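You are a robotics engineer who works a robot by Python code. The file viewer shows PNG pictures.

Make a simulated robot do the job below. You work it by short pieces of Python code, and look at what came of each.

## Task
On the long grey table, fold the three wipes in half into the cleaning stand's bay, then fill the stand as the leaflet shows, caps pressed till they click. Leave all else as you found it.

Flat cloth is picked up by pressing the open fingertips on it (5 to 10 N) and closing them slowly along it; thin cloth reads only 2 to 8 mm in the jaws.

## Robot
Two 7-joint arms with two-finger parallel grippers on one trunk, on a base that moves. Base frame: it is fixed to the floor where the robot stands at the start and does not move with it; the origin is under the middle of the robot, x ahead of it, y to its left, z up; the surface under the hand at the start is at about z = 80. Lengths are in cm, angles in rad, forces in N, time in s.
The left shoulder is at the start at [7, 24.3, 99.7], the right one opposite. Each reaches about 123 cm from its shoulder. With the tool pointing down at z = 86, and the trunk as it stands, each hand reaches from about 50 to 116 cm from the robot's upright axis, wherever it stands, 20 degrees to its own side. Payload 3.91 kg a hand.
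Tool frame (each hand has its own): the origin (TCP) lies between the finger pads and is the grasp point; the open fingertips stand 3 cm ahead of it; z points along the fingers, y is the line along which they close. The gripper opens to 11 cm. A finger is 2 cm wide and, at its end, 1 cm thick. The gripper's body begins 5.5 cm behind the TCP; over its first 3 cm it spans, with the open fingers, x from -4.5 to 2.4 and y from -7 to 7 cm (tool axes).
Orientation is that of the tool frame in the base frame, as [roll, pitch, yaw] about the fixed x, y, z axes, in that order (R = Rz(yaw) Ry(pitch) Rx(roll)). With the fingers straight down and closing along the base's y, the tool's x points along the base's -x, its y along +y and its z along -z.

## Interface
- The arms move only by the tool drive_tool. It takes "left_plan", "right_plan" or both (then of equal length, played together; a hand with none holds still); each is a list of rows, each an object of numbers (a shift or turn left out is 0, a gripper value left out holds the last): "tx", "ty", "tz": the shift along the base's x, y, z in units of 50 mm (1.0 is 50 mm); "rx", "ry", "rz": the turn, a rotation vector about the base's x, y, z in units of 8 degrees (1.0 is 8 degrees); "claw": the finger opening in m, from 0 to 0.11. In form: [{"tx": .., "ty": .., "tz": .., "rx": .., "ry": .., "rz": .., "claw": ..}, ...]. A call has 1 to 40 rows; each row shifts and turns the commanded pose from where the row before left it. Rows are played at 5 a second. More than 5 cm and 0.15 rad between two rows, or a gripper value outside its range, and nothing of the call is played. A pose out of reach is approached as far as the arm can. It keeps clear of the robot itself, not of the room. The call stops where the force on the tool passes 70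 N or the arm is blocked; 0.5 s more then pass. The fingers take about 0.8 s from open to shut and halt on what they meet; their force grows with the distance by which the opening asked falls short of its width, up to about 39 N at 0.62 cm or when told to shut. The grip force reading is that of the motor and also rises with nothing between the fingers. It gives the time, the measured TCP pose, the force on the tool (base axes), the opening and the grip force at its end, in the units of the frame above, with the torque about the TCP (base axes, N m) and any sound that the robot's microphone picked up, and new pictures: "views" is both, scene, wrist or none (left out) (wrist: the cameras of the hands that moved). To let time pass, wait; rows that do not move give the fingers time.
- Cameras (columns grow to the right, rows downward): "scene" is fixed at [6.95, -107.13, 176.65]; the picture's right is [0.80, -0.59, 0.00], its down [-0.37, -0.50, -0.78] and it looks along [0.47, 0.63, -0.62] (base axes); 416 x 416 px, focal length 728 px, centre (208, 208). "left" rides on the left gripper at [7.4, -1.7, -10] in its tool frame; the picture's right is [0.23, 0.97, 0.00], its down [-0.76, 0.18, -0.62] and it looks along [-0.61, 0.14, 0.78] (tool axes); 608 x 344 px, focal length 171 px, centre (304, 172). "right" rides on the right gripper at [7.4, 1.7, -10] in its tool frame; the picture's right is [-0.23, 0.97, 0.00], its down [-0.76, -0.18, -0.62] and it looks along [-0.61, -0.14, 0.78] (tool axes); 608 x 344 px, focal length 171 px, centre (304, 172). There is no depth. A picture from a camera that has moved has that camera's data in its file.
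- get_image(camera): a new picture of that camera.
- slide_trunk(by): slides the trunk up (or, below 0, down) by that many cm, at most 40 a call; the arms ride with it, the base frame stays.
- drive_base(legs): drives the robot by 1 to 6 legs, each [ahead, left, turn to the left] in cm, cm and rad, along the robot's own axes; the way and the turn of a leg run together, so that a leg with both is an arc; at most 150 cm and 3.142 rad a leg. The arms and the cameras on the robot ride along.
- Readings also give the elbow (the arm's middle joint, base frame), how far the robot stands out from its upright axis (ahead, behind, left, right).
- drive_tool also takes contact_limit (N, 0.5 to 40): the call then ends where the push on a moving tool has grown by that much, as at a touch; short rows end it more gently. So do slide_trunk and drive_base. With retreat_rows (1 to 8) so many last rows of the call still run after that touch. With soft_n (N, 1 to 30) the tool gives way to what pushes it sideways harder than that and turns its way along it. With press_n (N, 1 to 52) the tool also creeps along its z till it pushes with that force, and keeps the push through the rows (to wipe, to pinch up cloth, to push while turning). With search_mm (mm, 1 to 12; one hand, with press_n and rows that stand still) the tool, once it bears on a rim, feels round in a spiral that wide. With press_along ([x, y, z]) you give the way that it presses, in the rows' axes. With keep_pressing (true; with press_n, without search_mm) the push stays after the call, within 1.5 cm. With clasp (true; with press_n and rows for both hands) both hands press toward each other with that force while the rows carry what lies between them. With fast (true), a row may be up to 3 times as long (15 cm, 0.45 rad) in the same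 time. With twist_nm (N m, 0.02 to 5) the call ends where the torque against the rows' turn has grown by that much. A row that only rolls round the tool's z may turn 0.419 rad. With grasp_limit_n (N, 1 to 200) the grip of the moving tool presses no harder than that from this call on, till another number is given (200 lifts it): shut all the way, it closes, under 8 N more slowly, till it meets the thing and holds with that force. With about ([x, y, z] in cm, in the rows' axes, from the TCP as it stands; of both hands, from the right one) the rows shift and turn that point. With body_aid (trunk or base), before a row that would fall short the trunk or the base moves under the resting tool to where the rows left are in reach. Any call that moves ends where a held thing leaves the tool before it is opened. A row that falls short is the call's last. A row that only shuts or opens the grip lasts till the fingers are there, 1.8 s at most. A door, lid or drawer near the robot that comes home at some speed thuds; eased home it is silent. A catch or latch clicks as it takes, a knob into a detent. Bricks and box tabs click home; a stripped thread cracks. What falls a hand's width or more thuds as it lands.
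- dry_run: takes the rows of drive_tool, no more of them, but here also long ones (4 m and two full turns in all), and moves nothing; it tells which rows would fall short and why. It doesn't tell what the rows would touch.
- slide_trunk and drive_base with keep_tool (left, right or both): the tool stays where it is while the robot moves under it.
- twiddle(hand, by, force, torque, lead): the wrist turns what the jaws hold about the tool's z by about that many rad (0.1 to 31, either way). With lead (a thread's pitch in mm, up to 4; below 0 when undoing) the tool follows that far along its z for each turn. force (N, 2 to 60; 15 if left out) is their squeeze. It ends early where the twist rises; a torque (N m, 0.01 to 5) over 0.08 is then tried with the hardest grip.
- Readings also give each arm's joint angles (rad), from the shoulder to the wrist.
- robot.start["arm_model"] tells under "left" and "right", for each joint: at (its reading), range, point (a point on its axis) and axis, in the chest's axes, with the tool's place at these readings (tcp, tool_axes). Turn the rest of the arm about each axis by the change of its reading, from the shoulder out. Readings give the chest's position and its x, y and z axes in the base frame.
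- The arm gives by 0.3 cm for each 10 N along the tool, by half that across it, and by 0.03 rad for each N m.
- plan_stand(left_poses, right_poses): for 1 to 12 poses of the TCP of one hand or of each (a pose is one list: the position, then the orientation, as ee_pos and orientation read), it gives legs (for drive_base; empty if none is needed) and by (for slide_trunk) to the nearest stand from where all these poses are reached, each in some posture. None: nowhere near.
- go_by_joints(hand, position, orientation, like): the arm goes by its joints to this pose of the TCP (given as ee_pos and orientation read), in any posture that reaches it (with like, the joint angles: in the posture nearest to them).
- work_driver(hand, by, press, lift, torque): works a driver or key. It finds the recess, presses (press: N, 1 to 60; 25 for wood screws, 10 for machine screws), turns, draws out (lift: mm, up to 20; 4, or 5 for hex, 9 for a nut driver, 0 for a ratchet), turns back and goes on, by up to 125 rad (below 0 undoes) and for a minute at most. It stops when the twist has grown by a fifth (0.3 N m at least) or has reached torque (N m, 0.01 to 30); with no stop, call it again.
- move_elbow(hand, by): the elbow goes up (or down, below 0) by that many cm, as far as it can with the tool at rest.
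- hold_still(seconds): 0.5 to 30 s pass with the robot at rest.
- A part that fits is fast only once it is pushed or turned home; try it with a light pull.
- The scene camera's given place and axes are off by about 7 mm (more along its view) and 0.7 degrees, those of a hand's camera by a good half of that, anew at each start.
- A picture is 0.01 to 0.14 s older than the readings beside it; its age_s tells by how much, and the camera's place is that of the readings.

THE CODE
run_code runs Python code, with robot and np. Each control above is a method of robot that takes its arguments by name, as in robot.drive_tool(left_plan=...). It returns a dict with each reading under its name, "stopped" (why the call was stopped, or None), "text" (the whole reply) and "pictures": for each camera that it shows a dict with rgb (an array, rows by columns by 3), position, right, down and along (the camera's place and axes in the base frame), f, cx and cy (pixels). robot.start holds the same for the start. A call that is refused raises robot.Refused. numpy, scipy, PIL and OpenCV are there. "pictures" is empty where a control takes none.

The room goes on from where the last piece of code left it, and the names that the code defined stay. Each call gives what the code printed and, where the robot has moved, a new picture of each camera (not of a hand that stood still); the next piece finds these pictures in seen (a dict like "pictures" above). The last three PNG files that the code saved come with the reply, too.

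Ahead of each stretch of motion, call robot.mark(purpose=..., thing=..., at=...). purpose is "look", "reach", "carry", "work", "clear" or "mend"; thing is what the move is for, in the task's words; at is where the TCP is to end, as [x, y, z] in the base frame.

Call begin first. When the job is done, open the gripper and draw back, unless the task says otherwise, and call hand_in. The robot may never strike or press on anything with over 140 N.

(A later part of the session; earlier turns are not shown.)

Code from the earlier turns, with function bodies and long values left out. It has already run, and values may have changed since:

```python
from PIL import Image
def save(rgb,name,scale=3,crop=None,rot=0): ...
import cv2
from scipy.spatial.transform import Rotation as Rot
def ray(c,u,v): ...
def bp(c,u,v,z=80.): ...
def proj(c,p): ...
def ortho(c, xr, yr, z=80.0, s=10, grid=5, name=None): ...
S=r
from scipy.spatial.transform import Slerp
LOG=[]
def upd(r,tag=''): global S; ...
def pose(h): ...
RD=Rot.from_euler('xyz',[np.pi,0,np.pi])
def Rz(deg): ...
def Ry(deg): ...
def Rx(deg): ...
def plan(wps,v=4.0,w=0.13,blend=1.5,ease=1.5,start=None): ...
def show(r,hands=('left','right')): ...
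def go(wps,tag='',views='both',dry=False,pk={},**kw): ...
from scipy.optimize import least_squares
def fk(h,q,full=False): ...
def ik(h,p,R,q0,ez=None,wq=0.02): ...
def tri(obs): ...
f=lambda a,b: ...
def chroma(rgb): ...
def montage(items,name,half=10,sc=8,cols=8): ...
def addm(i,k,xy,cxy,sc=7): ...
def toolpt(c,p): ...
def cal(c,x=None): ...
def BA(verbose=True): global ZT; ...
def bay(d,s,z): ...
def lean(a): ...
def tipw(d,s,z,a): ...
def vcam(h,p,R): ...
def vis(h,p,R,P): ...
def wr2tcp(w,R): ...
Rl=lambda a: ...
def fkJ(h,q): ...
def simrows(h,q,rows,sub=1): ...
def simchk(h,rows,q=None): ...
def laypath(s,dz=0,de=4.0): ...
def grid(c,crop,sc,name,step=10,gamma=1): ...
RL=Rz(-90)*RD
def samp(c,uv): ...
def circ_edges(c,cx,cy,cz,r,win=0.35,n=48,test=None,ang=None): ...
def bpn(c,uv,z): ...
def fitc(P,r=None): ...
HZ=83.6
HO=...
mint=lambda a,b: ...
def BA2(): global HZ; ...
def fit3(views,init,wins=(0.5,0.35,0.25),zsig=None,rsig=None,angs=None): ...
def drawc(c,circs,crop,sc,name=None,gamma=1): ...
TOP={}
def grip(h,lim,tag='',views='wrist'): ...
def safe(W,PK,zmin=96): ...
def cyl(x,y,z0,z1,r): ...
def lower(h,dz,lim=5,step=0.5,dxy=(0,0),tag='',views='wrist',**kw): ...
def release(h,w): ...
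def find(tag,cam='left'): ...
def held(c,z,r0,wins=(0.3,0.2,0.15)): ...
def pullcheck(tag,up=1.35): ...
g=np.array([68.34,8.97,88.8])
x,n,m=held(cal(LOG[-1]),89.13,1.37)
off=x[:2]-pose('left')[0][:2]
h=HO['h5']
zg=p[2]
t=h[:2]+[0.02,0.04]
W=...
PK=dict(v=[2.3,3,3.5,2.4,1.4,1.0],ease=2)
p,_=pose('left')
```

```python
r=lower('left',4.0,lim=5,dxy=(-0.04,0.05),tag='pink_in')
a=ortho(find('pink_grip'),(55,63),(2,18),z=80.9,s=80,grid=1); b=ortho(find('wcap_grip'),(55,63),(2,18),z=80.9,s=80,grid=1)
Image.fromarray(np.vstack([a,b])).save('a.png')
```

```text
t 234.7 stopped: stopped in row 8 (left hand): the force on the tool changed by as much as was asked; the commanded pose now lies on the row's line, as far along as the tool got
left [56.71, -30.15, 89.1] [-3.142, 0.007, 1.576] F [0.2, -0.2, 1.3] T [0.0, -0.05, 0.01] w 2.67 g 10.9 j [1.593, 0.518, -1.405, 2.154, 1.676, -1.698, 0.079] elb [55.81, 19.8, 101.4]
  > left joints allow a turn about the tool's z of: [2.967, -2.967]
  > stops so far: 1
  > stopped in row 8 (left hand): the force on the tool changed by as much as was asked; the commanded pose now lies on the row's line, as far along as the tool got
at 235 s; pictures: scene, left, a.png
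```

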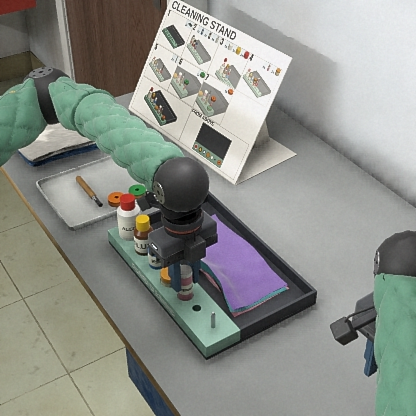

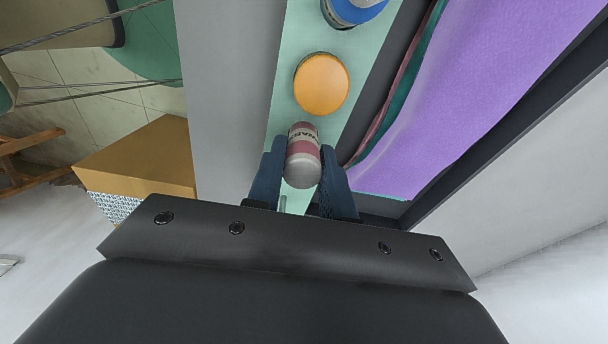

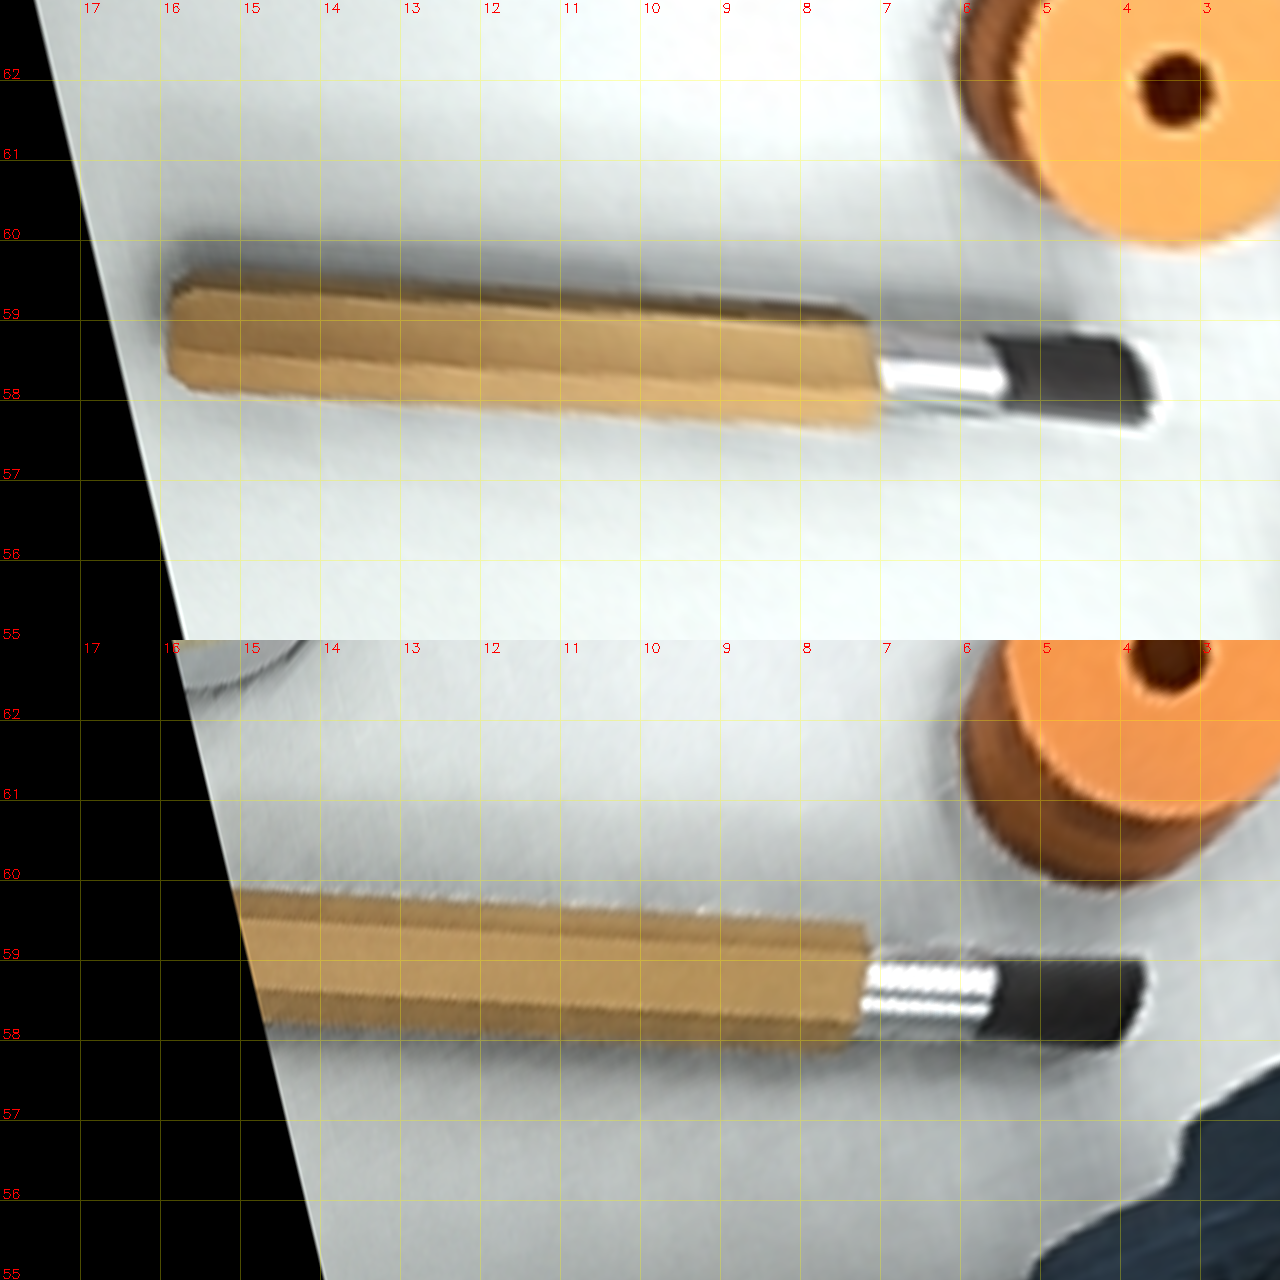

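```python
def wood(col):
    col=col.astype(float); return (col[...,0]-col[...,2])/(col.sum(-1)+30)
def sil(c,A,B,ss,half=1.3,th=0.085):
    """mid rays of a wooden rod near segment A-B; returns list of (s, midpoint in the plane facing the camera, width)"""
    A=np.array(A,float);B=np.array(B,float); d=(B-A)/np.linalg.norm(B-A); out=[]
    for s in ss:
        q=A+d*s; v=q-c['position']; n=np.cross(d,v); n/=np.linalg.norm(n)
        tt=np.linspace(-half,half,131); uv=proj(c,q+tt[:,None]*n)
        H,Wd=c['rgb'].shape[:2]
        if uv.min()<1 or uv[:,0].max()>Wd-1 or uv[:,1].max()>H-1: continue
        w=wood(samp(c,uv)); bg=0.5*(w[:6].mean()+w[-6:].mean()); top=np.percentile(w,80); t=0.5*(bg+top)
        k=np.where(w>t)[0]
        if top-bg<0.06 or len(k)<20 or k[0]==0 or k[-1]==130: continue
        a=np.interp(t,[w[k[0]-1],w[k[0]]],[tt[k[0]-1],tt[k[0]]]); b=np.interp(t,[w[k[-1]+1],w[k[-1]]],[tt[k[-1]+1],tt[k[-1]]])
        out.append((s,q+n*(a+b)/2,b-a,n))
    return out
A=np.array([58.95,15.9,80.9]);B=np.array([58.5,7.6,80.9]); rows_=[];rhs=[]
for tg in ('pink_grip','wcap_grip','yellow_grip','white_hover','white_at','jar_grip'):
    o=sil(find(tg),A,B,np.arange(0.8,7.0,0.5)); print(tg,len(o),np.median([x[2] for x in o]).round(2))
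    d=(B-A)/np.linalg.norm(B-A)
    for s,m,w,n in o: rows_.append([n[0],n[2],n[0]*s]); rhs.append((m-(A+d*s))@n)
s_=least_squares(lambda x:np.array(rows_)@x-np.array(rhs),np.zeros(3),loss='cauchy',f_scale=0.04); dx,dz_,sl=s_.x; print(s_.x.round(3),np.median(np.abs(s_.fun)))
BA_=A+[dx,0,dz_]; bd=d+[sl,0,0]; bd/=np.linalg.norm(bd); print(BA_,bd,np.degrees(np.arctan2(-bd[0],-bd[1])))
hd=np.degrees(np.arctan2(-bd[0],-bd[1]))
p,_=pose('left')
for al in (20,25,30):
    Rp=Rz(-hd)*Rx(al)*RL; zt_=Rp.as_matrix()[:,2]
    tip=BA_+bd*7.0; tip[2]=80.42+np.sin(np.radians(al)); g=tip-3*zt_
    W={'left':[(p+[0,0,6.5],RL,None),([60,-16,98],RL,None),(g+[0,-1,11],Rz(-hd)*Rx(al*0.7)*RL,2.8),(g+[0,0,4],Rp,2.8),(g,Rp,2.8)]}
    pl=plan(W,v=3,ease=2); mg,ez,el,q=simchk('left',pl['left_plan']); print(al,'pick',round(mg,2),round(ez),el.round(0),q.round(2),robot.dry_run(**pl)['text'])
    for yw in (0,15):
        Rq=Rz(yw)*Ry(-(90-al))*RD; e=np.array([56.59,-33.97,91.5])-3*Rq.as_matrix()[:,2]
        pl2=plan({'left':[(g+[0,0,8],Rp,None),([58,0,101],Slerp([0,1],Rot.concatenate([Rp,Rq]))(0.2),None),(e+[0,0,7],Rq,None),(e,Rq,None)]},v=3,ease=2,start={'left':(g,Rp)})
        mg,ez,el,q2=simchk('left',pl2['left_plan'],q); print('   place',yw,round(mg,2),round(ez),el.round(0),q2.round(2), (Rq*Rp.inv()).apply(bd).round(2))
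```

```text
pink_grip 13 1.34
wcap_grip 11 1.4
yellow_grip 13 1.36
white_hover 13 1.31
white_at 7 1.38
jar_grip 13 1.27
[ 0.043  0.198 -0.003] 0.006433076318823037
[58.99321612 15.9        81.09813348] [-0.05674658 -0.99838861  0.        ] 3.253086930654592
20 pick 0.03 99 [32. 45. 99.] [ 1.52  1.17 -1.46  2.28  1.41 -1.93 -0.56] every row is in reach
   place 0 -0.12 99 [ 60.  10. 101.] [ 1.59  0.32 -1.59  2.47  0.42 -2.12  1.81] [ 0. -0.  1.]
   place 15 -0.34 99 [ 61.   4. 102.] [ 1.62  0.21 -1.62  2.38  0.57 -2.34  2.01] [ 0. -0.  1.]
25 pick -0.02 99 [33. 44. 99.] [ 1.54  1.14 -1.5   2.28  1.37 -1.99 -0.54] every row is in reach
   place 0 -0.08 99 [ 59.  10. 102.] [ 1.62  0.33 -1.57  2.46  0.56 -2.08  1.85] [ 0. -0.  1.]
   place 15 -0.29 99 [ 60.   5. 104.] [ 1.65  0.23 -1.59  2.37  0.7  -2.28  2.06] [ 0. -0.  1.]
30 pick -0.08 99 [35. 43. 99.] [ 1.56  1.11 -1.53  2.29  1.33 -2.05 -0.52] every row is in reach
   place 0 -0.12 100 [ 59.  11. 103.] [ 1.64  0.34 -1.54  2.45  0.68 -2.03  1.87] [ 0. -0.  1.]
   place 15 -0.23 100 [ 60.   6. 105.] [ 1.67  0.24 -1.57  2.36  0.82 -2.23  2.1 ] [ 0. -0.  1.]
at 235 s; pictures: scene
```

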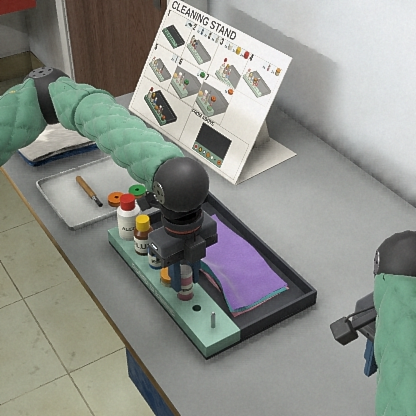

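```python
al=25; Rp=Rz(-hd)*Rx(al)*RL; zt_=Rp.as_matrix()[:,2]
SG=6.8; tip=BA_+bd*SG; tip[2]=80.62+np.sin(np.radians(al)); g=tip-3*zt_
Rq=Rz(-5)*Ry(-(90-al))*RD; e=np.array([56.59,-33.97,87.6])-3*Rq.as_matrix()[:,2]
p,R0=pose('left')
W={'left':[(p+[0,0,5.5],RL,None),([60,-18,98],RL,None),([59.5,-2,98.5],Rz(-hd)*Rx(al*0.3)*RL,2.8),(g+[0,0,8],Rz(-hd)*Rx(al*0.85)*RL,2.8),(g+[0,0,4],Rp,2.8),(g+[0,0,0.8],Rp,2.8)]}; PK=dict(v=[2.3,3.2,3.4,2.8,2,1.4],ease=2)
full=[(a,b) for a,b,c in W['left']]+[(g+[0,0,10],Rp),(np.array([56,2,102]),Slerp([0,1],Rot.concatenate([Rp,Rq]))(0.2)),(e+[0,0,12],Rq),(e,Rq)]
rows=[];pp,RR=p,R0
for a,b in full:
    a=np.array(a,float); d=(a-pp)/5; rv=np.degrees((b*RR.inv()).as_rotvec())/8; rows.append(dict(zip(('tx','ty','tz','rx','ry','rz'),map(float,np.r_[d,rv])))); pp,RR=a,b
t=robot.dry_run(left_plan=rows)['text']; print(t); assert 'every row' in t
safe(W,PK)
robot.mark(purpose="clear",thing="swab tube",at=list(map(float,p+[0,0,5.5])))
release('left',3.7)
robot.mark(purpose="reach",thing="brush",at=list(map(float,g)))
r=go(W,tag='brush_near',pk=PK,views='both')
def drawl(c,segs,crop,sc,name=None,circs=(),gamma=1):
    im=drawc(c,circs,crop,sc,None,gamma)
    for a,b in segs:
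        for q in (proj(c,np.linspace(a,b,30))-crop[:2])*sc: cv2.circle(im,(int(q[0]),int(q[1])),1,(0,255,0),-1)
    if name: Image.fromarray(im).save(name)
    return im
_=drawl(cal(LOG[-1]),[(BA_,BA_+bd*11.8),(tip+[0,0,0.8],g+[0,0,0.8])],(230,30,380,220),6,'a.png')
```

```text
every row is in reach
left 22 rows; margin -0.03 elbow min z 99.3 end [33. 44. 99.] [ 1.55  1.14 -1.48  2.28  1.38 -2.   -0.55]
t 240.1 stopped: None
left [58.5, 7.95, 84.62] [3.14, -0.44, 1.513] F [-0.5, 0.2, 0.1] T [-0.02, -0.08, -0.02] w 2.75 g 0.1 j [1.847, 1.126, -1.826, 2.278, 1.436, -1.873, -0.517] elb [32.9, 43.5, 106.0]
  > left joints allow a turn about the tool's z of: [2.443, -3.491]
  > stops so far: 1
at 240 s; pictures: scene, left, a.png
```

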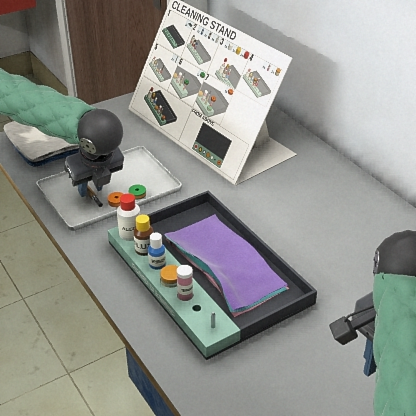

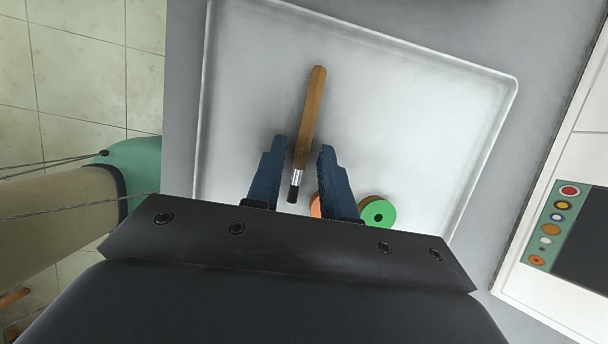

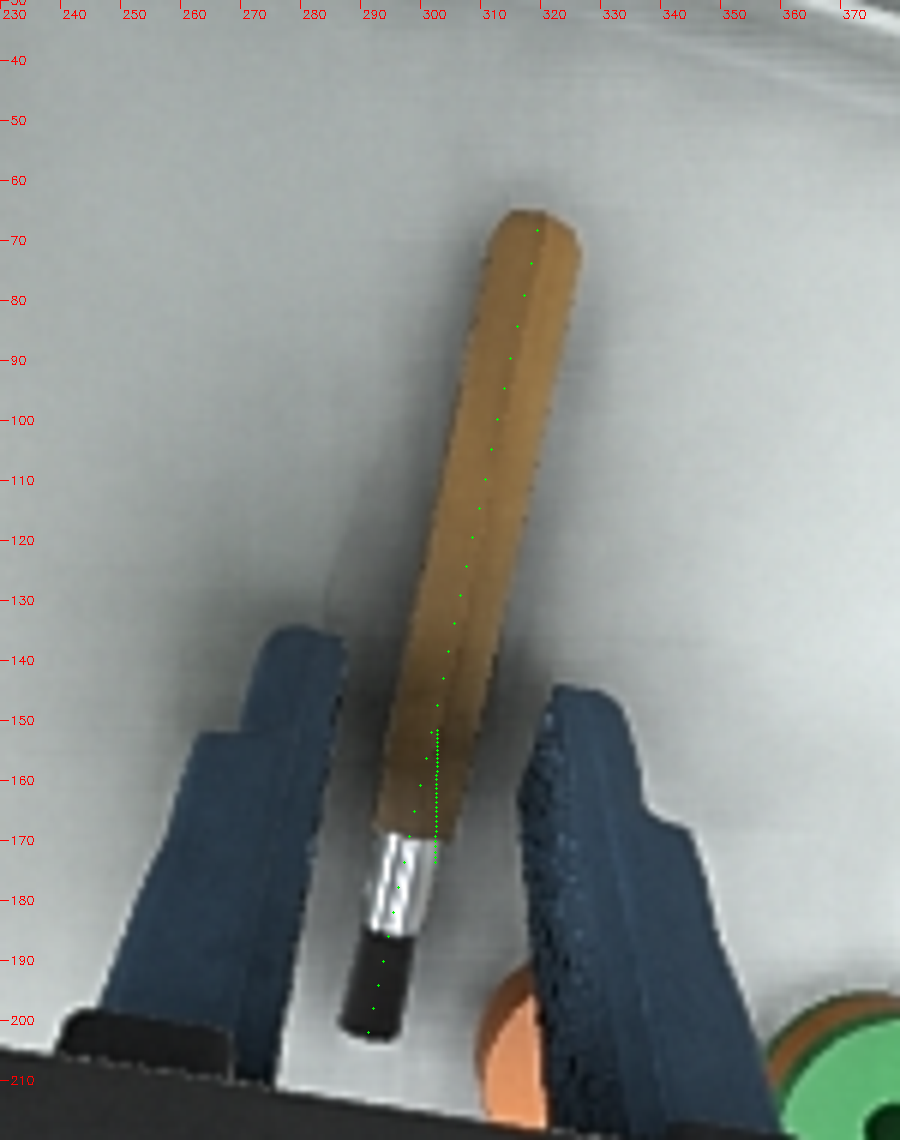

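```python
p,_=pose('left')
r=lower('left',p[2]-g[2],lim=3,step=0.3,dxy=(g-p)[:2],tag='brush_at')
cpre=cal(LOG[-1])
r=grip('left',25,'brush_grip')
cg=cal(LOG[-1]); pg,Rg=pose('left')
a=drawl(cpre,[(BA_,BA_+bd*11.8)],(260,50,360,220),6); b=drawl(cg,[(BA_,BA_+bd*11.8)],(260,50,360,220),6)
Image.fromarray(np.hstack([a,b])).save('a.png')
```

```text
t 241.1 stopped: None
left [58.6, 7.79, 83.74] [3.14, -0.44, 1.513] F [-0.5, 0.1, 0.0] T [-0.01, -0.06, -0.02] w 2.75 g 0.1 j [1.833, 1.122, -1.831, 2.276, 1.422, -1.864, -0.51] elb [33.2, 43.4, 105.6]
  > left joints allow a turn about the tool's z of: [2.443, -3.491]
  > stops so far: 1
t 242.5 stopped: None
left [58.57, 7.85, 83.78] [-3.138, -0.442, 1.511] F [-0.2, 0.1, 0.0] T [0.0, -0.02, 0.02] w 1.28 g 22.6 j [1.831, 1.122, -1.829, 2.276, 1.426, -1.868, -0.513] elb [33.2, 43.4, 105.6]
  > left joints allow a turn about the tool's z of: [2.443, -3.491]
  > stops so far: 1
at 243 s; pictures: scene, left, a.png
```

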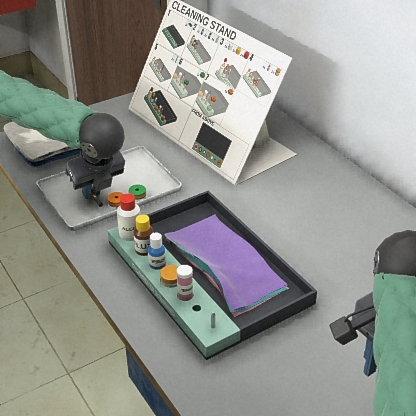

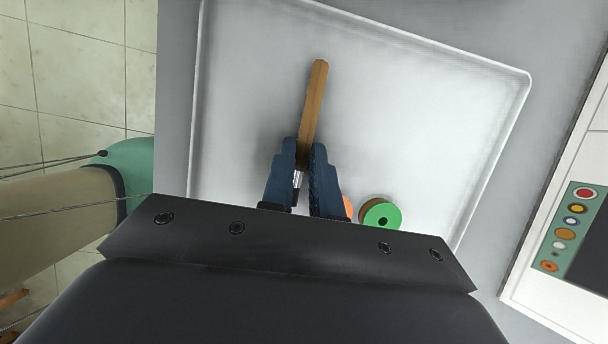

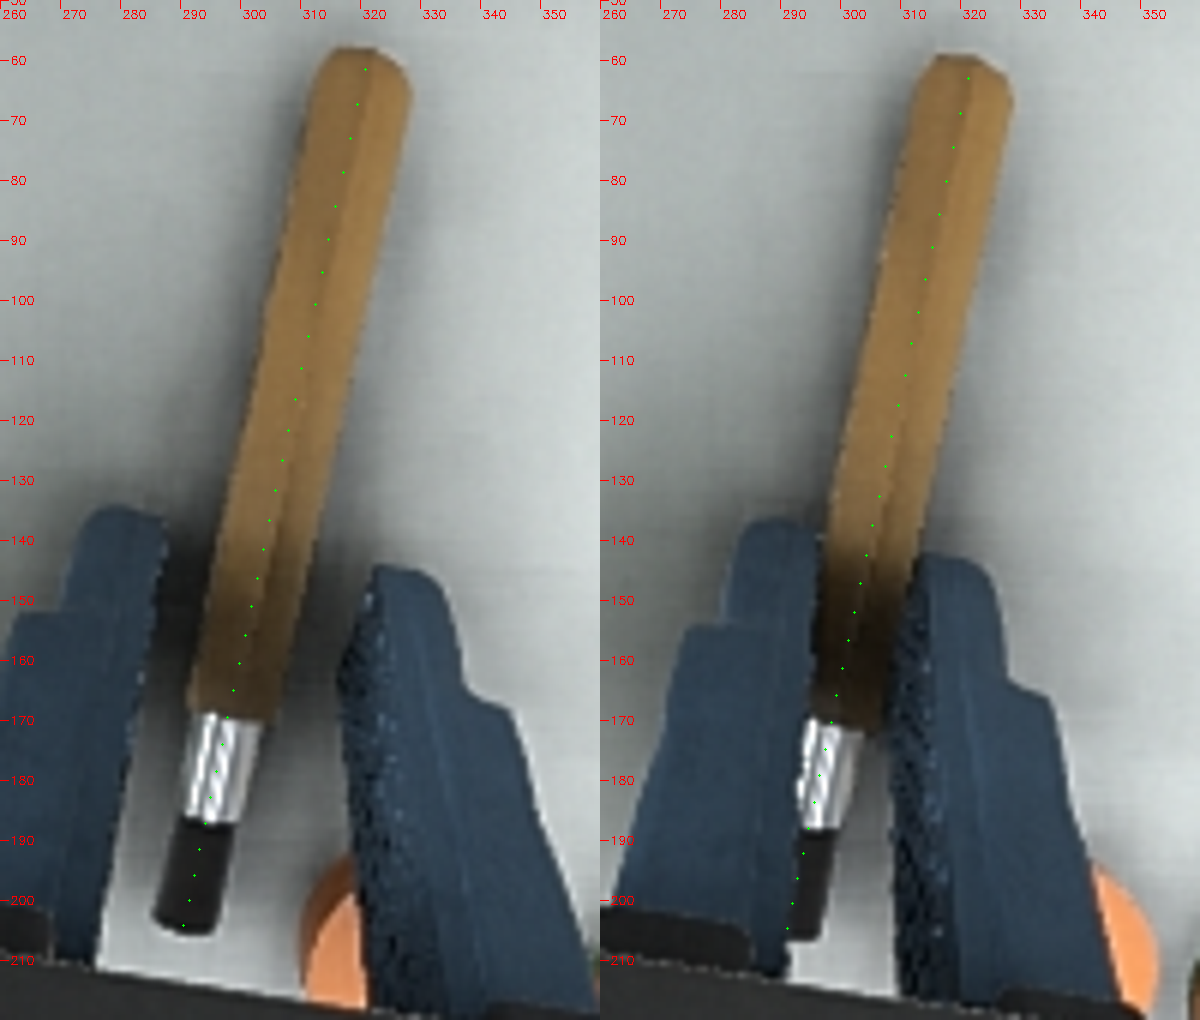

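```python
bt=Rg.inv().apply(BA_-pg); bdt=Rg.inv().apply(bd); print(bt.round(2),bdt.round(3))
bt[1]=0; bdt[1]=0; bdt/=np.linalg.norm(bdt)
Rq0=Rz(-5)*Ry(-65)*RD; v_=Rq0.apply(bdt); Rq=Rot.from_rotvec(np.cross(v_,[0,0,1]))*Rq0; print(Rq.apply(bdt))
h=HO['h6']
def tcp_for_butt(z): return np.array([h[0],h[1],z])-Rq.apply(bt)
OBST=[(57.62,-9.83,2.2,92.3),(57.38,-15.41,1.85,90.9),(57.17,-20.3,1.55,90.0),(56.95,-25.4,2.0,85.2),(56.75,-30.19,1.37,89.5),(56.35,-39.4,0.35,87.0),(62.09,3.98,1.9,81.7),(67.07,3.72,1.9,81.7)]
def handpts(w,extra=None):
    P=[[x,s*(w/2+t),z] for x in (-1,0,1) for s in (-1,1) for z in np.arange(3,-5.6,-1) for t in (0,1.0 if z>1 else 1.5)]
    P+=[[x,y,z] for x in (-4.5,-2,0,2.4) for y in np.arange(-7,7.1,1.75) for z in (-5.5,-8.5,-12)]
    P+=[[x,y,z] for x in (5,7.4,10) for y in (-4.5,-1.7,1.5) for z in (-8,-10,-13)]
    P+=[[6*np.cos(a)*np.cos(b),6*np.sin(a)*np.cos(b),-19+6*np.sin(b)] for a in np.arange(0,6.28,0.5) for b in (-0.8,0,0.8)]
    return np.array(P,float)
def clearance(h_,rows,P,start=None):
    p,R=pose(h_) if start is None else start; best=(99,)
    for i,row in enumerate(rows):
        for _ in range(2):
            p=p+2.5*np.array([row.get(k,0) for k in ('tx','ty','tz')]); R=Rot.from_rotvec(np.radians(4)*np.array([row.get(k,0) for k in ('rx','ry','rz')]))*R
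            Q=p+R.apply(P)
            for j,(x,y,r_,z) in enumerate(OBST):
                d=np.hypot(np.maximum(np.hypot(Q[:,0]-x,Q[:,1]-y)-r_,0),np.maximum(Q[:,2]-z,0)); k=d.argmin()
                if d[k]<best[0]: best=(round(float(d[k]),2),i,j,P[k].round(1).tolist())
    return best,Q[:,2].min().round(1)
SL=Slerp([0,1],Rot.concatenate([Rg,Rq]))
e=tcp_for_butt(84.2); print(e)
W={'left':[(pg+[0,0,6],Rg,None),(pg+[0,0,13],SL(0.06),None),([57,-5,102],SL(0.35),None),([55,-23,103],SL(0.8),None),(e+[0,-0.3,8],Rq,None),(e+[0,0,2],Rq,None),(e,Rq,None)]}; PK=dict(v=[2.2,2.8,3.2,3.2,2.8,2,1.0],w=0.12,ease=2)
pl=plan(W,**PK)
print('hand',clearance('left',pl['left_plan'][3:],handpts(1.28),None if 0 else (pg+5*np.sum([[r_[k] for k in ('tx','ty','tz')] for r_ in pl['left_plan'][:3]],0),Rg)))
print('brush',clearance('left',pl['left_plan'],np.array([bt+bdt*s for s in np.arange(0,12,0.5)])))
print('butt',clearance('left',pl['left_plan'],np.array([bt+bdt*s for s in np.arange(0,5,0.5)])))
safe(W,PK)
```

```text
[ 6.14 -0.04  5.87] [-0.904  0.001 -0.428]
[-3.03451340e-08  2.65485521e-09  1.00000000e+00]
[ 53.91332948 -33.74100417  92.26099757]
hand ((0.97, 26, 4, [1.0, 1.6, 3.0]), np.float64(86.6))
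brush ((1.85, 0, 6, [-4.3, 0.0, 1.0]), np.float64(84.2))
butt ((2.42, 29, 4, [2.1, 0.0, 3.9]), np.float64(84.2))
left 30 rows; margin 0.01 elbow min z 105.6 end [ 57.  12. 113.] [ 1.85  0.35 -1.76  2.48  0.65 -1.85  2.01]
at 243 s; pictures: scene
```

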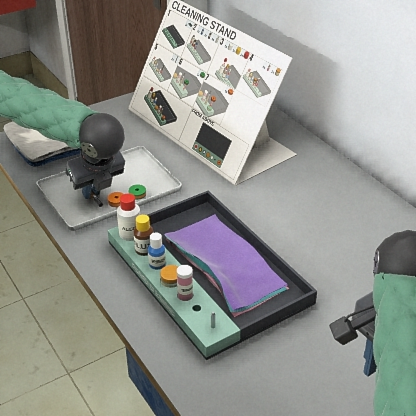

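```python
robot.mark(purpose="carry",thing="brush",at=list(map(float,tcp_for_butt(80.8))))
r=go(W,tag='brush_over',pk=PK)
p,R=pose('left'); b0=p+R.apply(bt); b1=b0+11.8*R.apply(bdt); print(b0.round(2),b1.round(2))
cL=cal(LOG[-1]); cS=cal(LOG[-2]); cR=robot.get_image(camera='right')['pictures']['right']; cR['cam']='right'; cR=cal(cR)
hc=[(h[0],h[1],HZ,h[2])]
a=drawl(cL,[(b0,b1)],(270,30,370,160),8,circs=hc+[(b0[0],b0[1],b0[2],0.65)]); b=drawl(cS,[(b0,b1)],(170,255,222,320),16,circs=hc)
Image.fromarray(np.hstack([a,b])).save('a.png'); print(proj(cR,b0))
```

```text
t 248.9 stopped: None
left [53.9, -33.85, 92.22] [3.138, 1.131, 3.06] F [0.1, 0.6, 0.1] T [-0.03, 0.03, -0.06] w 1.28 g 23.5 j [1.878, 0.346, -1.785, 2.489, 0.658, -1.831, 2.042] elb [57.0, 11.1, 114.8]
  > left joints allow a turn about the tool's z of: [3.665, -1.222]
  > stops so far: 1
[ 56.59 -34.05  84.16] [ 56.57 -34.06  95.96]
[702.63188257 -51.99694224]
at 249 s; pictures: scene, left, a.png
```

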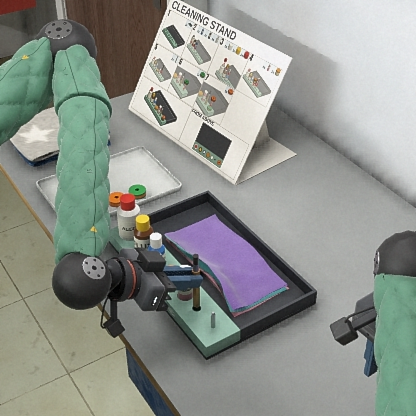

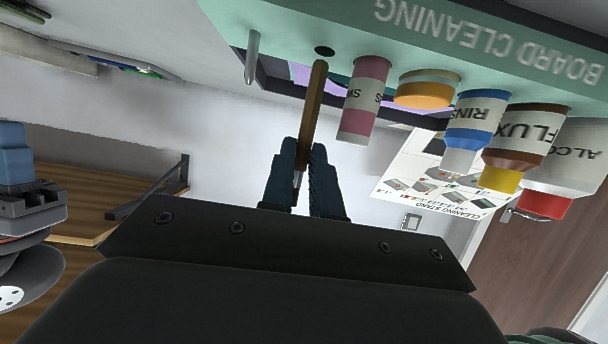

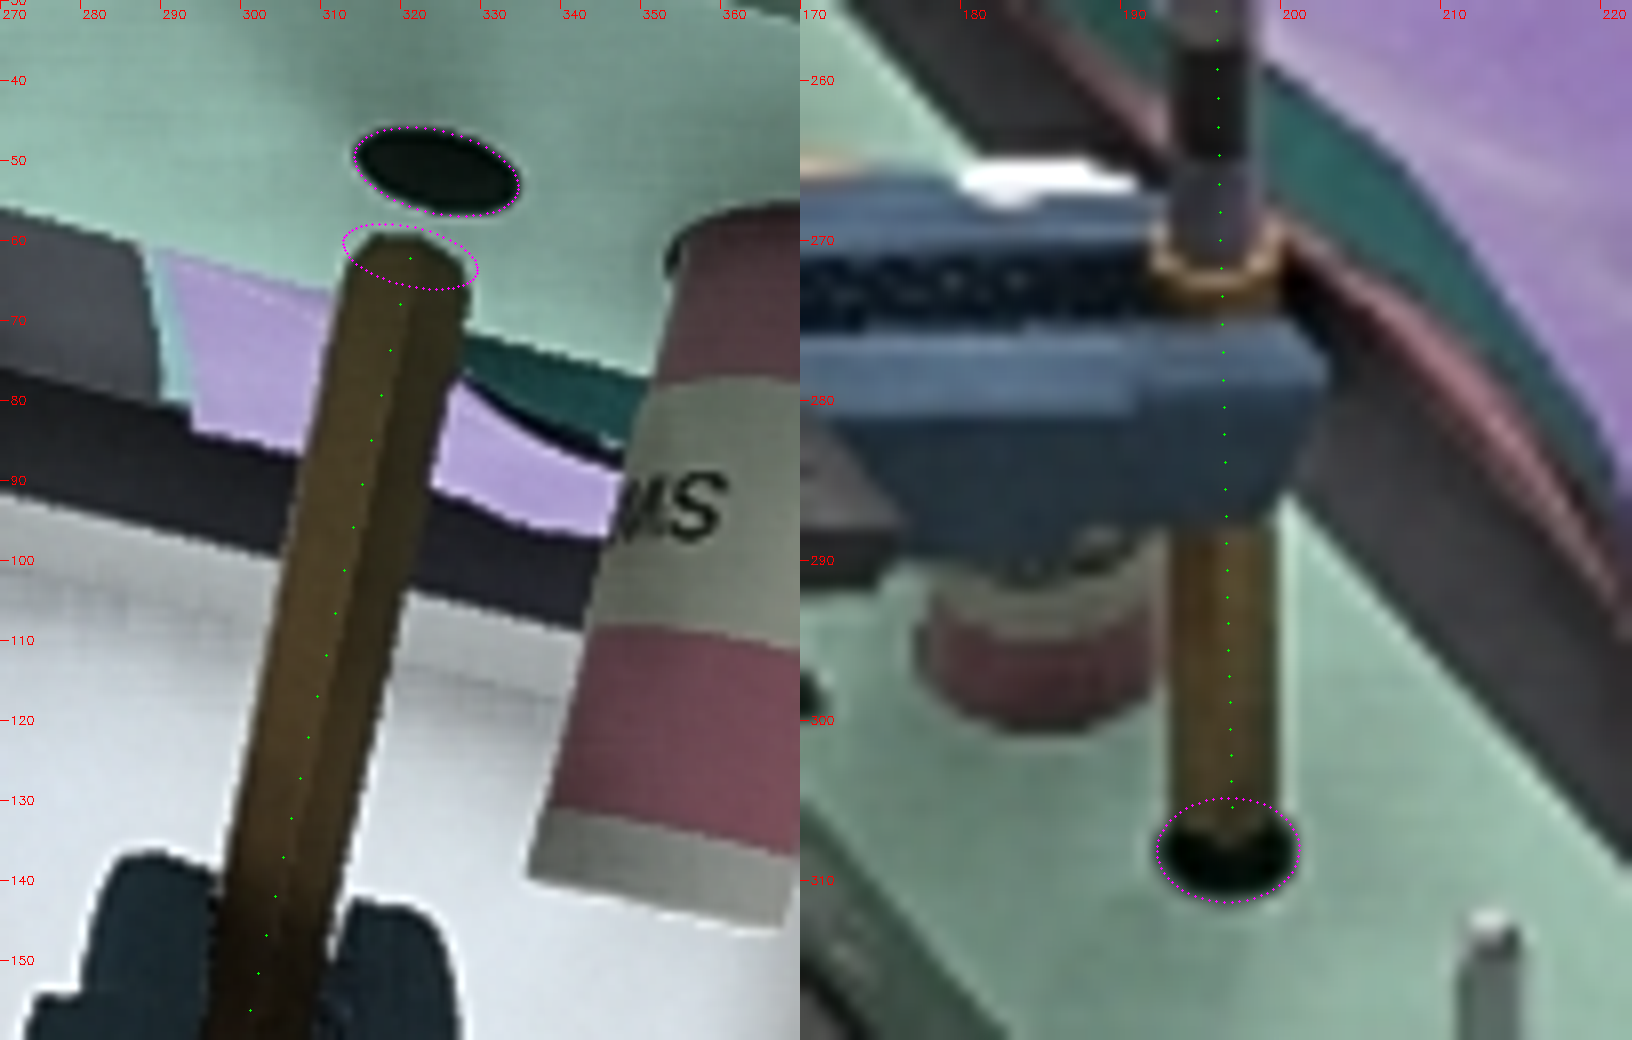

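```python
cShelf=cL
r=lower('left',3.7,lim=3,step=0.35,dxy=(0.08,0.12),tag='brush_in',views='both')
p,R=pose('left'); print((p+R.apply(bt)).round(2))
```

```text
t 251.7 stopped: stopped in row 11 (left hand): the force on the tool changed by as much as was asked; the commanded pose now lies on the row's line, as far along as the tool got
left [53.97, -33.75, 88.86] [3.138, 1.131, 3.06] F [0.2, 0.6, 2.0] T [-0.02, -0.01, -0.07] w 1.28 g 22.7 j [1.838, 0.332, -1.841, 2.487, 0.588, -1.838, 2.066] elb [57.8, 10.4, 112.5]
  > left joints allow a turn about the tool's z of: [3.142, -1.222]
  > stops so far: 1
  > stopped in row 11 (left hand): the force on the tool changed by as much as was asked; the commanded pose now lies on the row's line, as far along as the tool got
[ 56.66 -33.95  80.8 ]
at 252 s; pictures: scene, left
```

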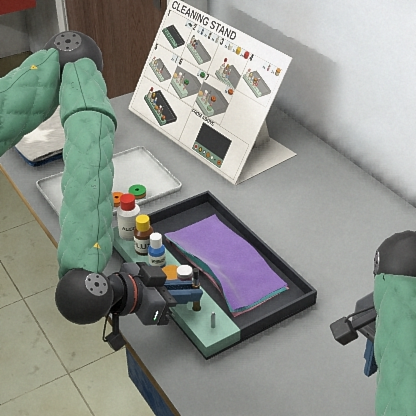

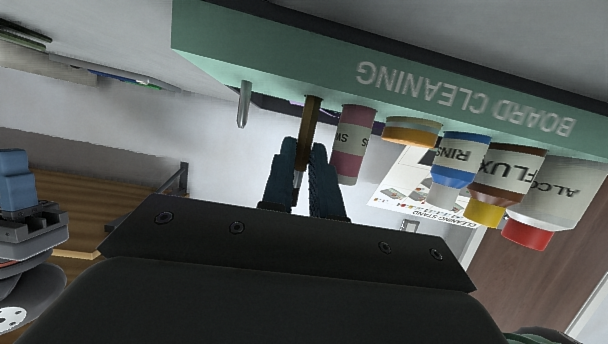

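```python
cI=cal(LOG[-1])
for nm,a,b in [('bracket foot',(185,155),(184,163)),('shelf corner',(97,246),(88,258))]: print(nm,tri([(cShelf,a),(cI,b)]))
V=[cal(LOG[i]) for i in (50,53,25,61)]
p0,_=tri([(V[0],(271.7,66.5)),(V[1],(225.5,37.5)),(V[2],(384,73.5)),(V[3],(365,80.5))]); print(p0,_)
PG,n,m=fit3(V,[*p0,0.25],wins=(0.15,0.12,0.1)); print('peg top',PG.round(2),n,m)
Vs=[find('brown_at'),find('blue_at'),find('brush_near'),find('wcap_grip')]
for k in ('green','orange'):
    x,n,m=fit3(Vs,[*TOP[k][:3],0.45],wins=(0.25,0.2,0.15)); print(k,x.round(2),n,m.round(3)); TOP[k+'_b']=x
a=drawl(cShelf,[([PG[0],PG[1],HZ],PG[:3])],(225,15,285,95),9,circs=[PG,(PG[0],PG[1],HZ,0.33)]); b=drawl(V[1],[([PG[0],PG[1],HZ],PG[:3])],(205,0,285,80),9,circs=[PG,(PG[0],PG[1],HZ,0.33)])
Image.fromarray(np.hstack([a,b])).save('a.png')
ortho(find('wcap_grip'),(57,73),(-2,9),z=80.9,s=60,grid=1,name='b.png')
save(cShelf['rgb'],'c.png',4,(0,0,260,344),180)
```

```text
bracket foot (array([111.44672173, -78.29102095, 107.50089621]), [0.04, 0.04])
shelf corner (array([ 74.80694043, -72.80393238, 121.31650802]), [0.71, 0.71])
[ 56.3344158  -39.15854011  86.86807429] [0.02, 0.02, 0.02, 0.03]
peg top [ 56.34 -39.17  86.93   0.21] [48, 48, 48, 48] 0.01013827105524702
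green [67.08  3.67 81.71  0.44] [48, 48, 48, 48] 0.024
orange [62.1   3.93 81.7   0.44] [48, 48, 9, 48] 0.013
at 252 s; pictures: a.png, b.png, c.png
```

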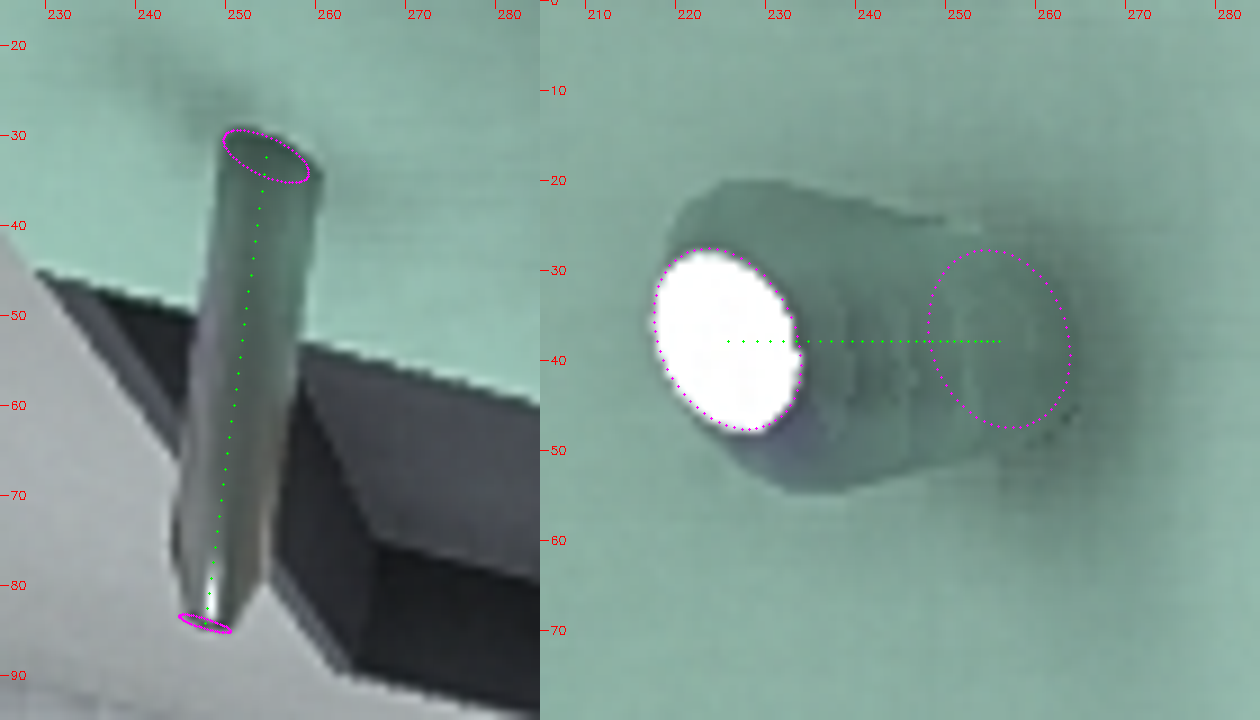

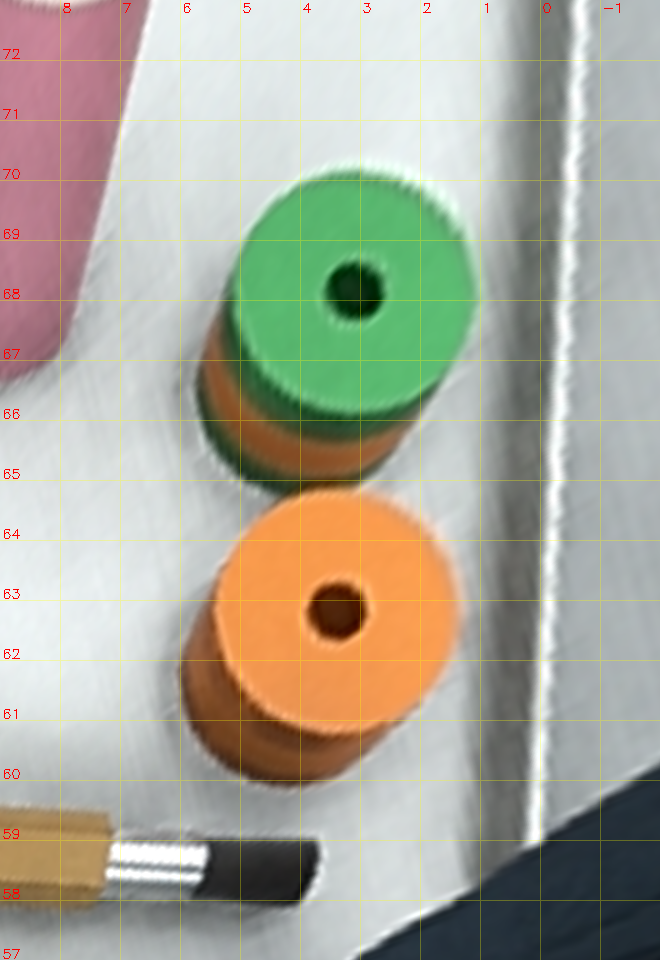

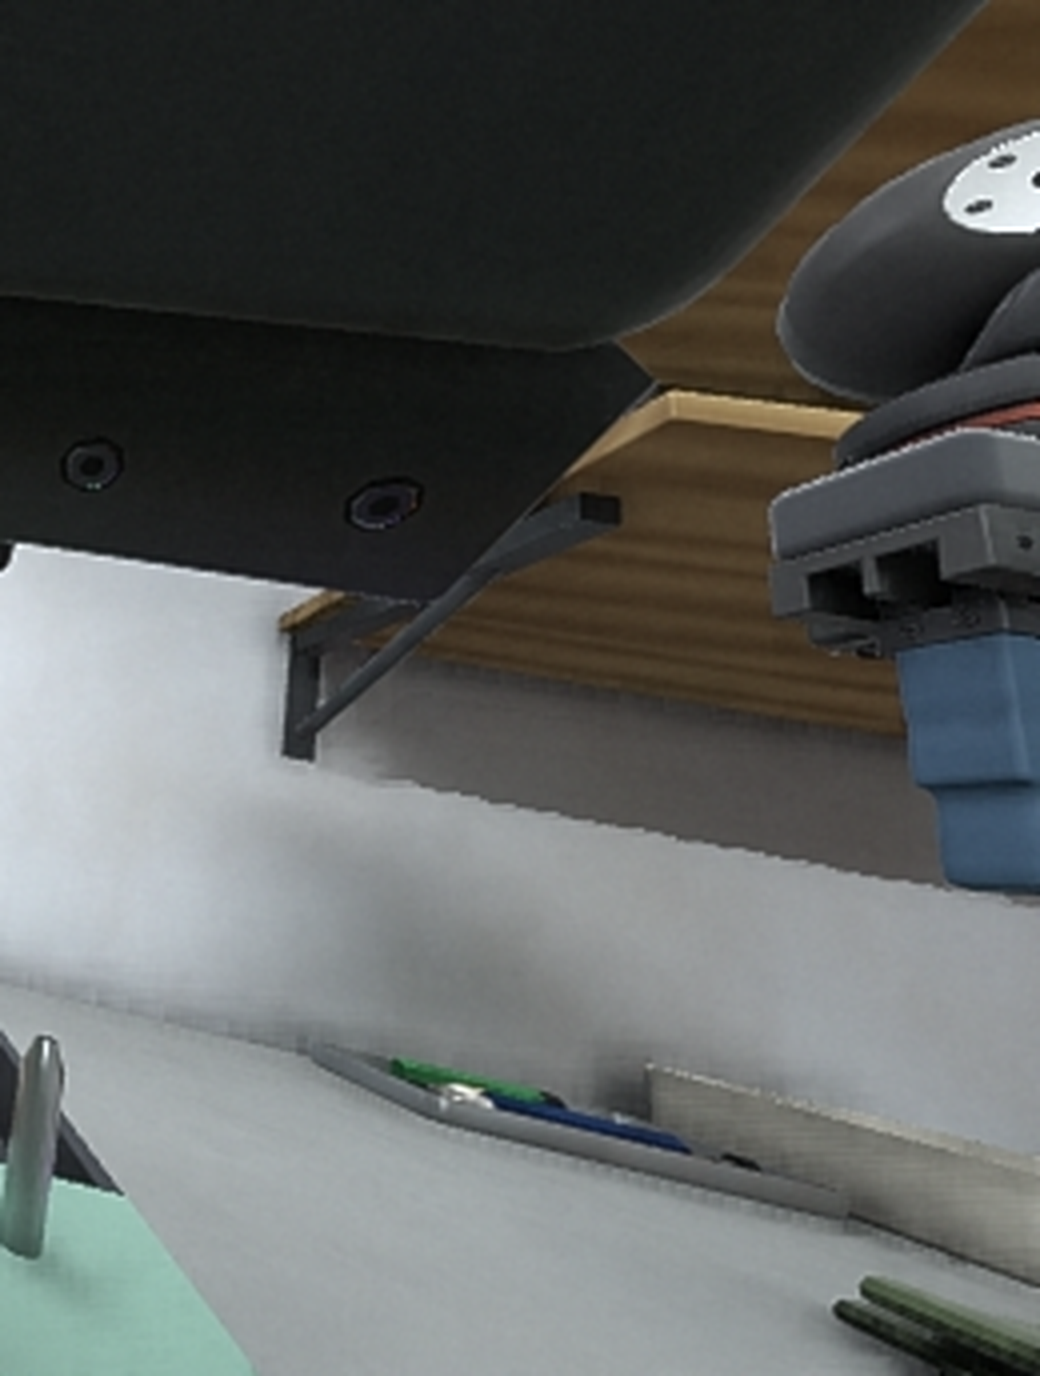

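```python
OBST=OBST[:6]+[(56.62,-33.97,0.68,89.2),(56.62,-33.97,0.5,92.7),(62.1,3.93,1.9,81.7)]
RS=Rz(-51)*RD; p,R=pose('left'); SL=Slerp([0,1],Rot.concatenate([R,RS]))
g=np.array([67.08,3.67,83.72])
W={'left':[(p+[0,0,3.5],R,2.0),(p+[0,0,8],SL(0.03),3.6),(p+[3,5,12],SL(0.3),4.4),([64,-10,99],SL(0.8),4.4),(g+[0,-0.5,9],RS,4.4),(g+[0,0,3.5],RS,4.4),(g+[0,0,1.5],RS,4.4)]}; PK=dict(v=[1.5,2.2,3,3.4,3.2,2.2,1.4],w=0.125,ease=2)
pl=plan(W,**PK)
print(clearance('left',pl['left_plan'][:4],handpts(2.0)))
k=7; pk_=p+5*np.sum([[r_[a] for a in ('tx','ty','tz')] for r_ in pl['left_plan'][:k]],0); print(pk_,[round(r_.get('claw',0),3) for r_ in pl['left_plan'][:10]])
Rk=R
for r_ in pl['left_plan'][:k]: Rk=Rot.from_rotvec(np.radians(8)*np.array([r_[a] for a in ('rx','ry','rz')]))*Rk
print(clearance('left',pl['left_plan'][k:],handpts(4.4),(pk_,Rk)))
safe(W,PK)
```

```text
((0.31, 1, 6, [0.0, -1.0, 3.0]), np.float64(88.2))
[ 55.57222141 -31.07963098  98.99629521] [0, 0.016, 0.019, 0.025, 0.033, 0.038, 0.04, 0.043, 0.044, 0.044]
((0.71, 16, 8, [1.0, -3.2, 3.0]), np.float64(82.2))
left 24 rows; margin 0.03 elbow min z 105.5 end [ 34.  43. 106.] [ 1.81  1.1  -1.75  2.06  1.68 -1.54  0.07]
at 252 s; pictures: scene
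```

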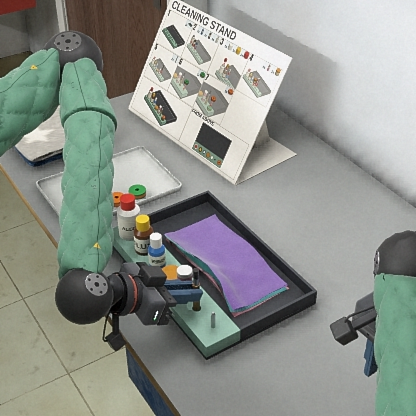

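```python
robot.mark(purpose="clear",thing="brush",at=list(map(float,p+[0,0,8])))
r=release('left',2.0); show(r,['left'])
p,R=pose('left')
W['left'][0]=(p+[0,0,3.8],R,S['left_width'])
robot.mark(purpose="reach",thing="green spool",at=list(map(float,g)))
r=go(W,tag='green_near',pk=PK,views='both')
c=cal(LOG[-1]); p,_=pose('left')
E=circ_edges(c,67.08,3.67,81.7,0.44,win=0.25); print(fitc(bpn(c,E,81.7)),p)
```

```text
t 252.4 stopped: None
left [54.0, -33.65, 88.87] [3.136, 1.129, 3.058] F [0.4, 0.8, 0.2] T [-0.04, 0.04, -0.09] w 1.97 g 0.0 j [1.838, 0.335, -1.841, 2.487, 0.588, -1.838, 2.065] elb [57.7, 10.5, 112.5]
  > left joints allow a turn about the tool's z of: [3.142, -1.222]
  > stops so far: 1
t 257.5 stopped: None
left [67.06, 3.7, 85.21] [-3.136, 0.003, 2.255] F [-0.2, 0.2, 0.0] T [-0.02, -0.03, 0.01] w 4.29 g 0.0 j [1.791, 1.094, -1.733, 2.061, 1.674, -1.546, 0.073] elb [34.6, 42.6, 105.2]
  > left joints allow a turn about the tool's z of: [2.967, -2.967]
  > stops so far: 1
(array([67.10870662,  3.63208601,  0.44594862]), np.float64(0.005918845640341281)) [67.06  3.7  85.21]
at 258 s; pictures: scene, left
```

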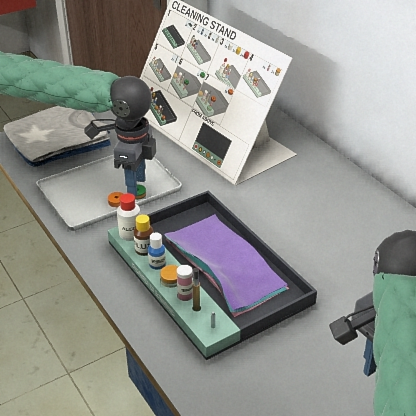

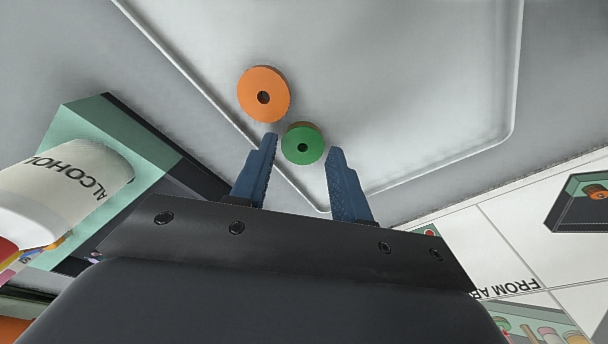

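```python
def bore(c,z):
    x=np.array([*c['ee'][:2],0.44])
    for win in (0.3,0.2):
        E=circ_edges(c,x[0],x[1],z,x[2],win=win); x,rms=fitc(bpn(c,E,z),0.44)
    return x,len(E),rms
r=lower('left',1.48,lim=3,step=0.4,dxy=(0.04,-0.05),tag='green_at')
assert S['left_ee_pos'][2]<83.95
r=grip('left',18,'green_grip')
c=cal(LOG[-1]); p,_=pose('left'); x,n,m=bore(c,81.7); off=x[:2]-p[:2]; zg=p[2]; print(x,n,m,off)
```

```text
t 258.7 stopped: None
left [67.12, 3.63, 83.77] [-3.136, 0.003, 2.255] F [-0.4, 0.1, 0.1] T [-0.01, -0.05, 0.02] w 4.29 g 0.1 j [1.772, 1.094, -1.738, 2.063, 1.656, -1.529, 0.075] elb [34.7, 42.6, 104.7]
  > left joints allow a turn about the tool's z of: [2.967, -2.967]
  > stops so far: 1
t 259.8 stopped: None
left [67.09, 3.59, 83.75] [-3.136, 0.002, 2.246] F [-0.1, 0.4, 0.9] T [-0.02, -0.05, 0.02] w 3.71 g 16.3 j [1.772, 1.093, -1.738, 2.061, 1.656, -1.531, 0.066] elb [34.8, 42.6, 104.7]
  > left joints allow a turn about the tool's z of: [2.967, -2.967]
  > stops so far: 1
[67.07266124  3.58745998  0.45027296] 48 0.011547770117310785 [-0.01733876 -0.00254002]
at 260 s; pictures: scene, left
```

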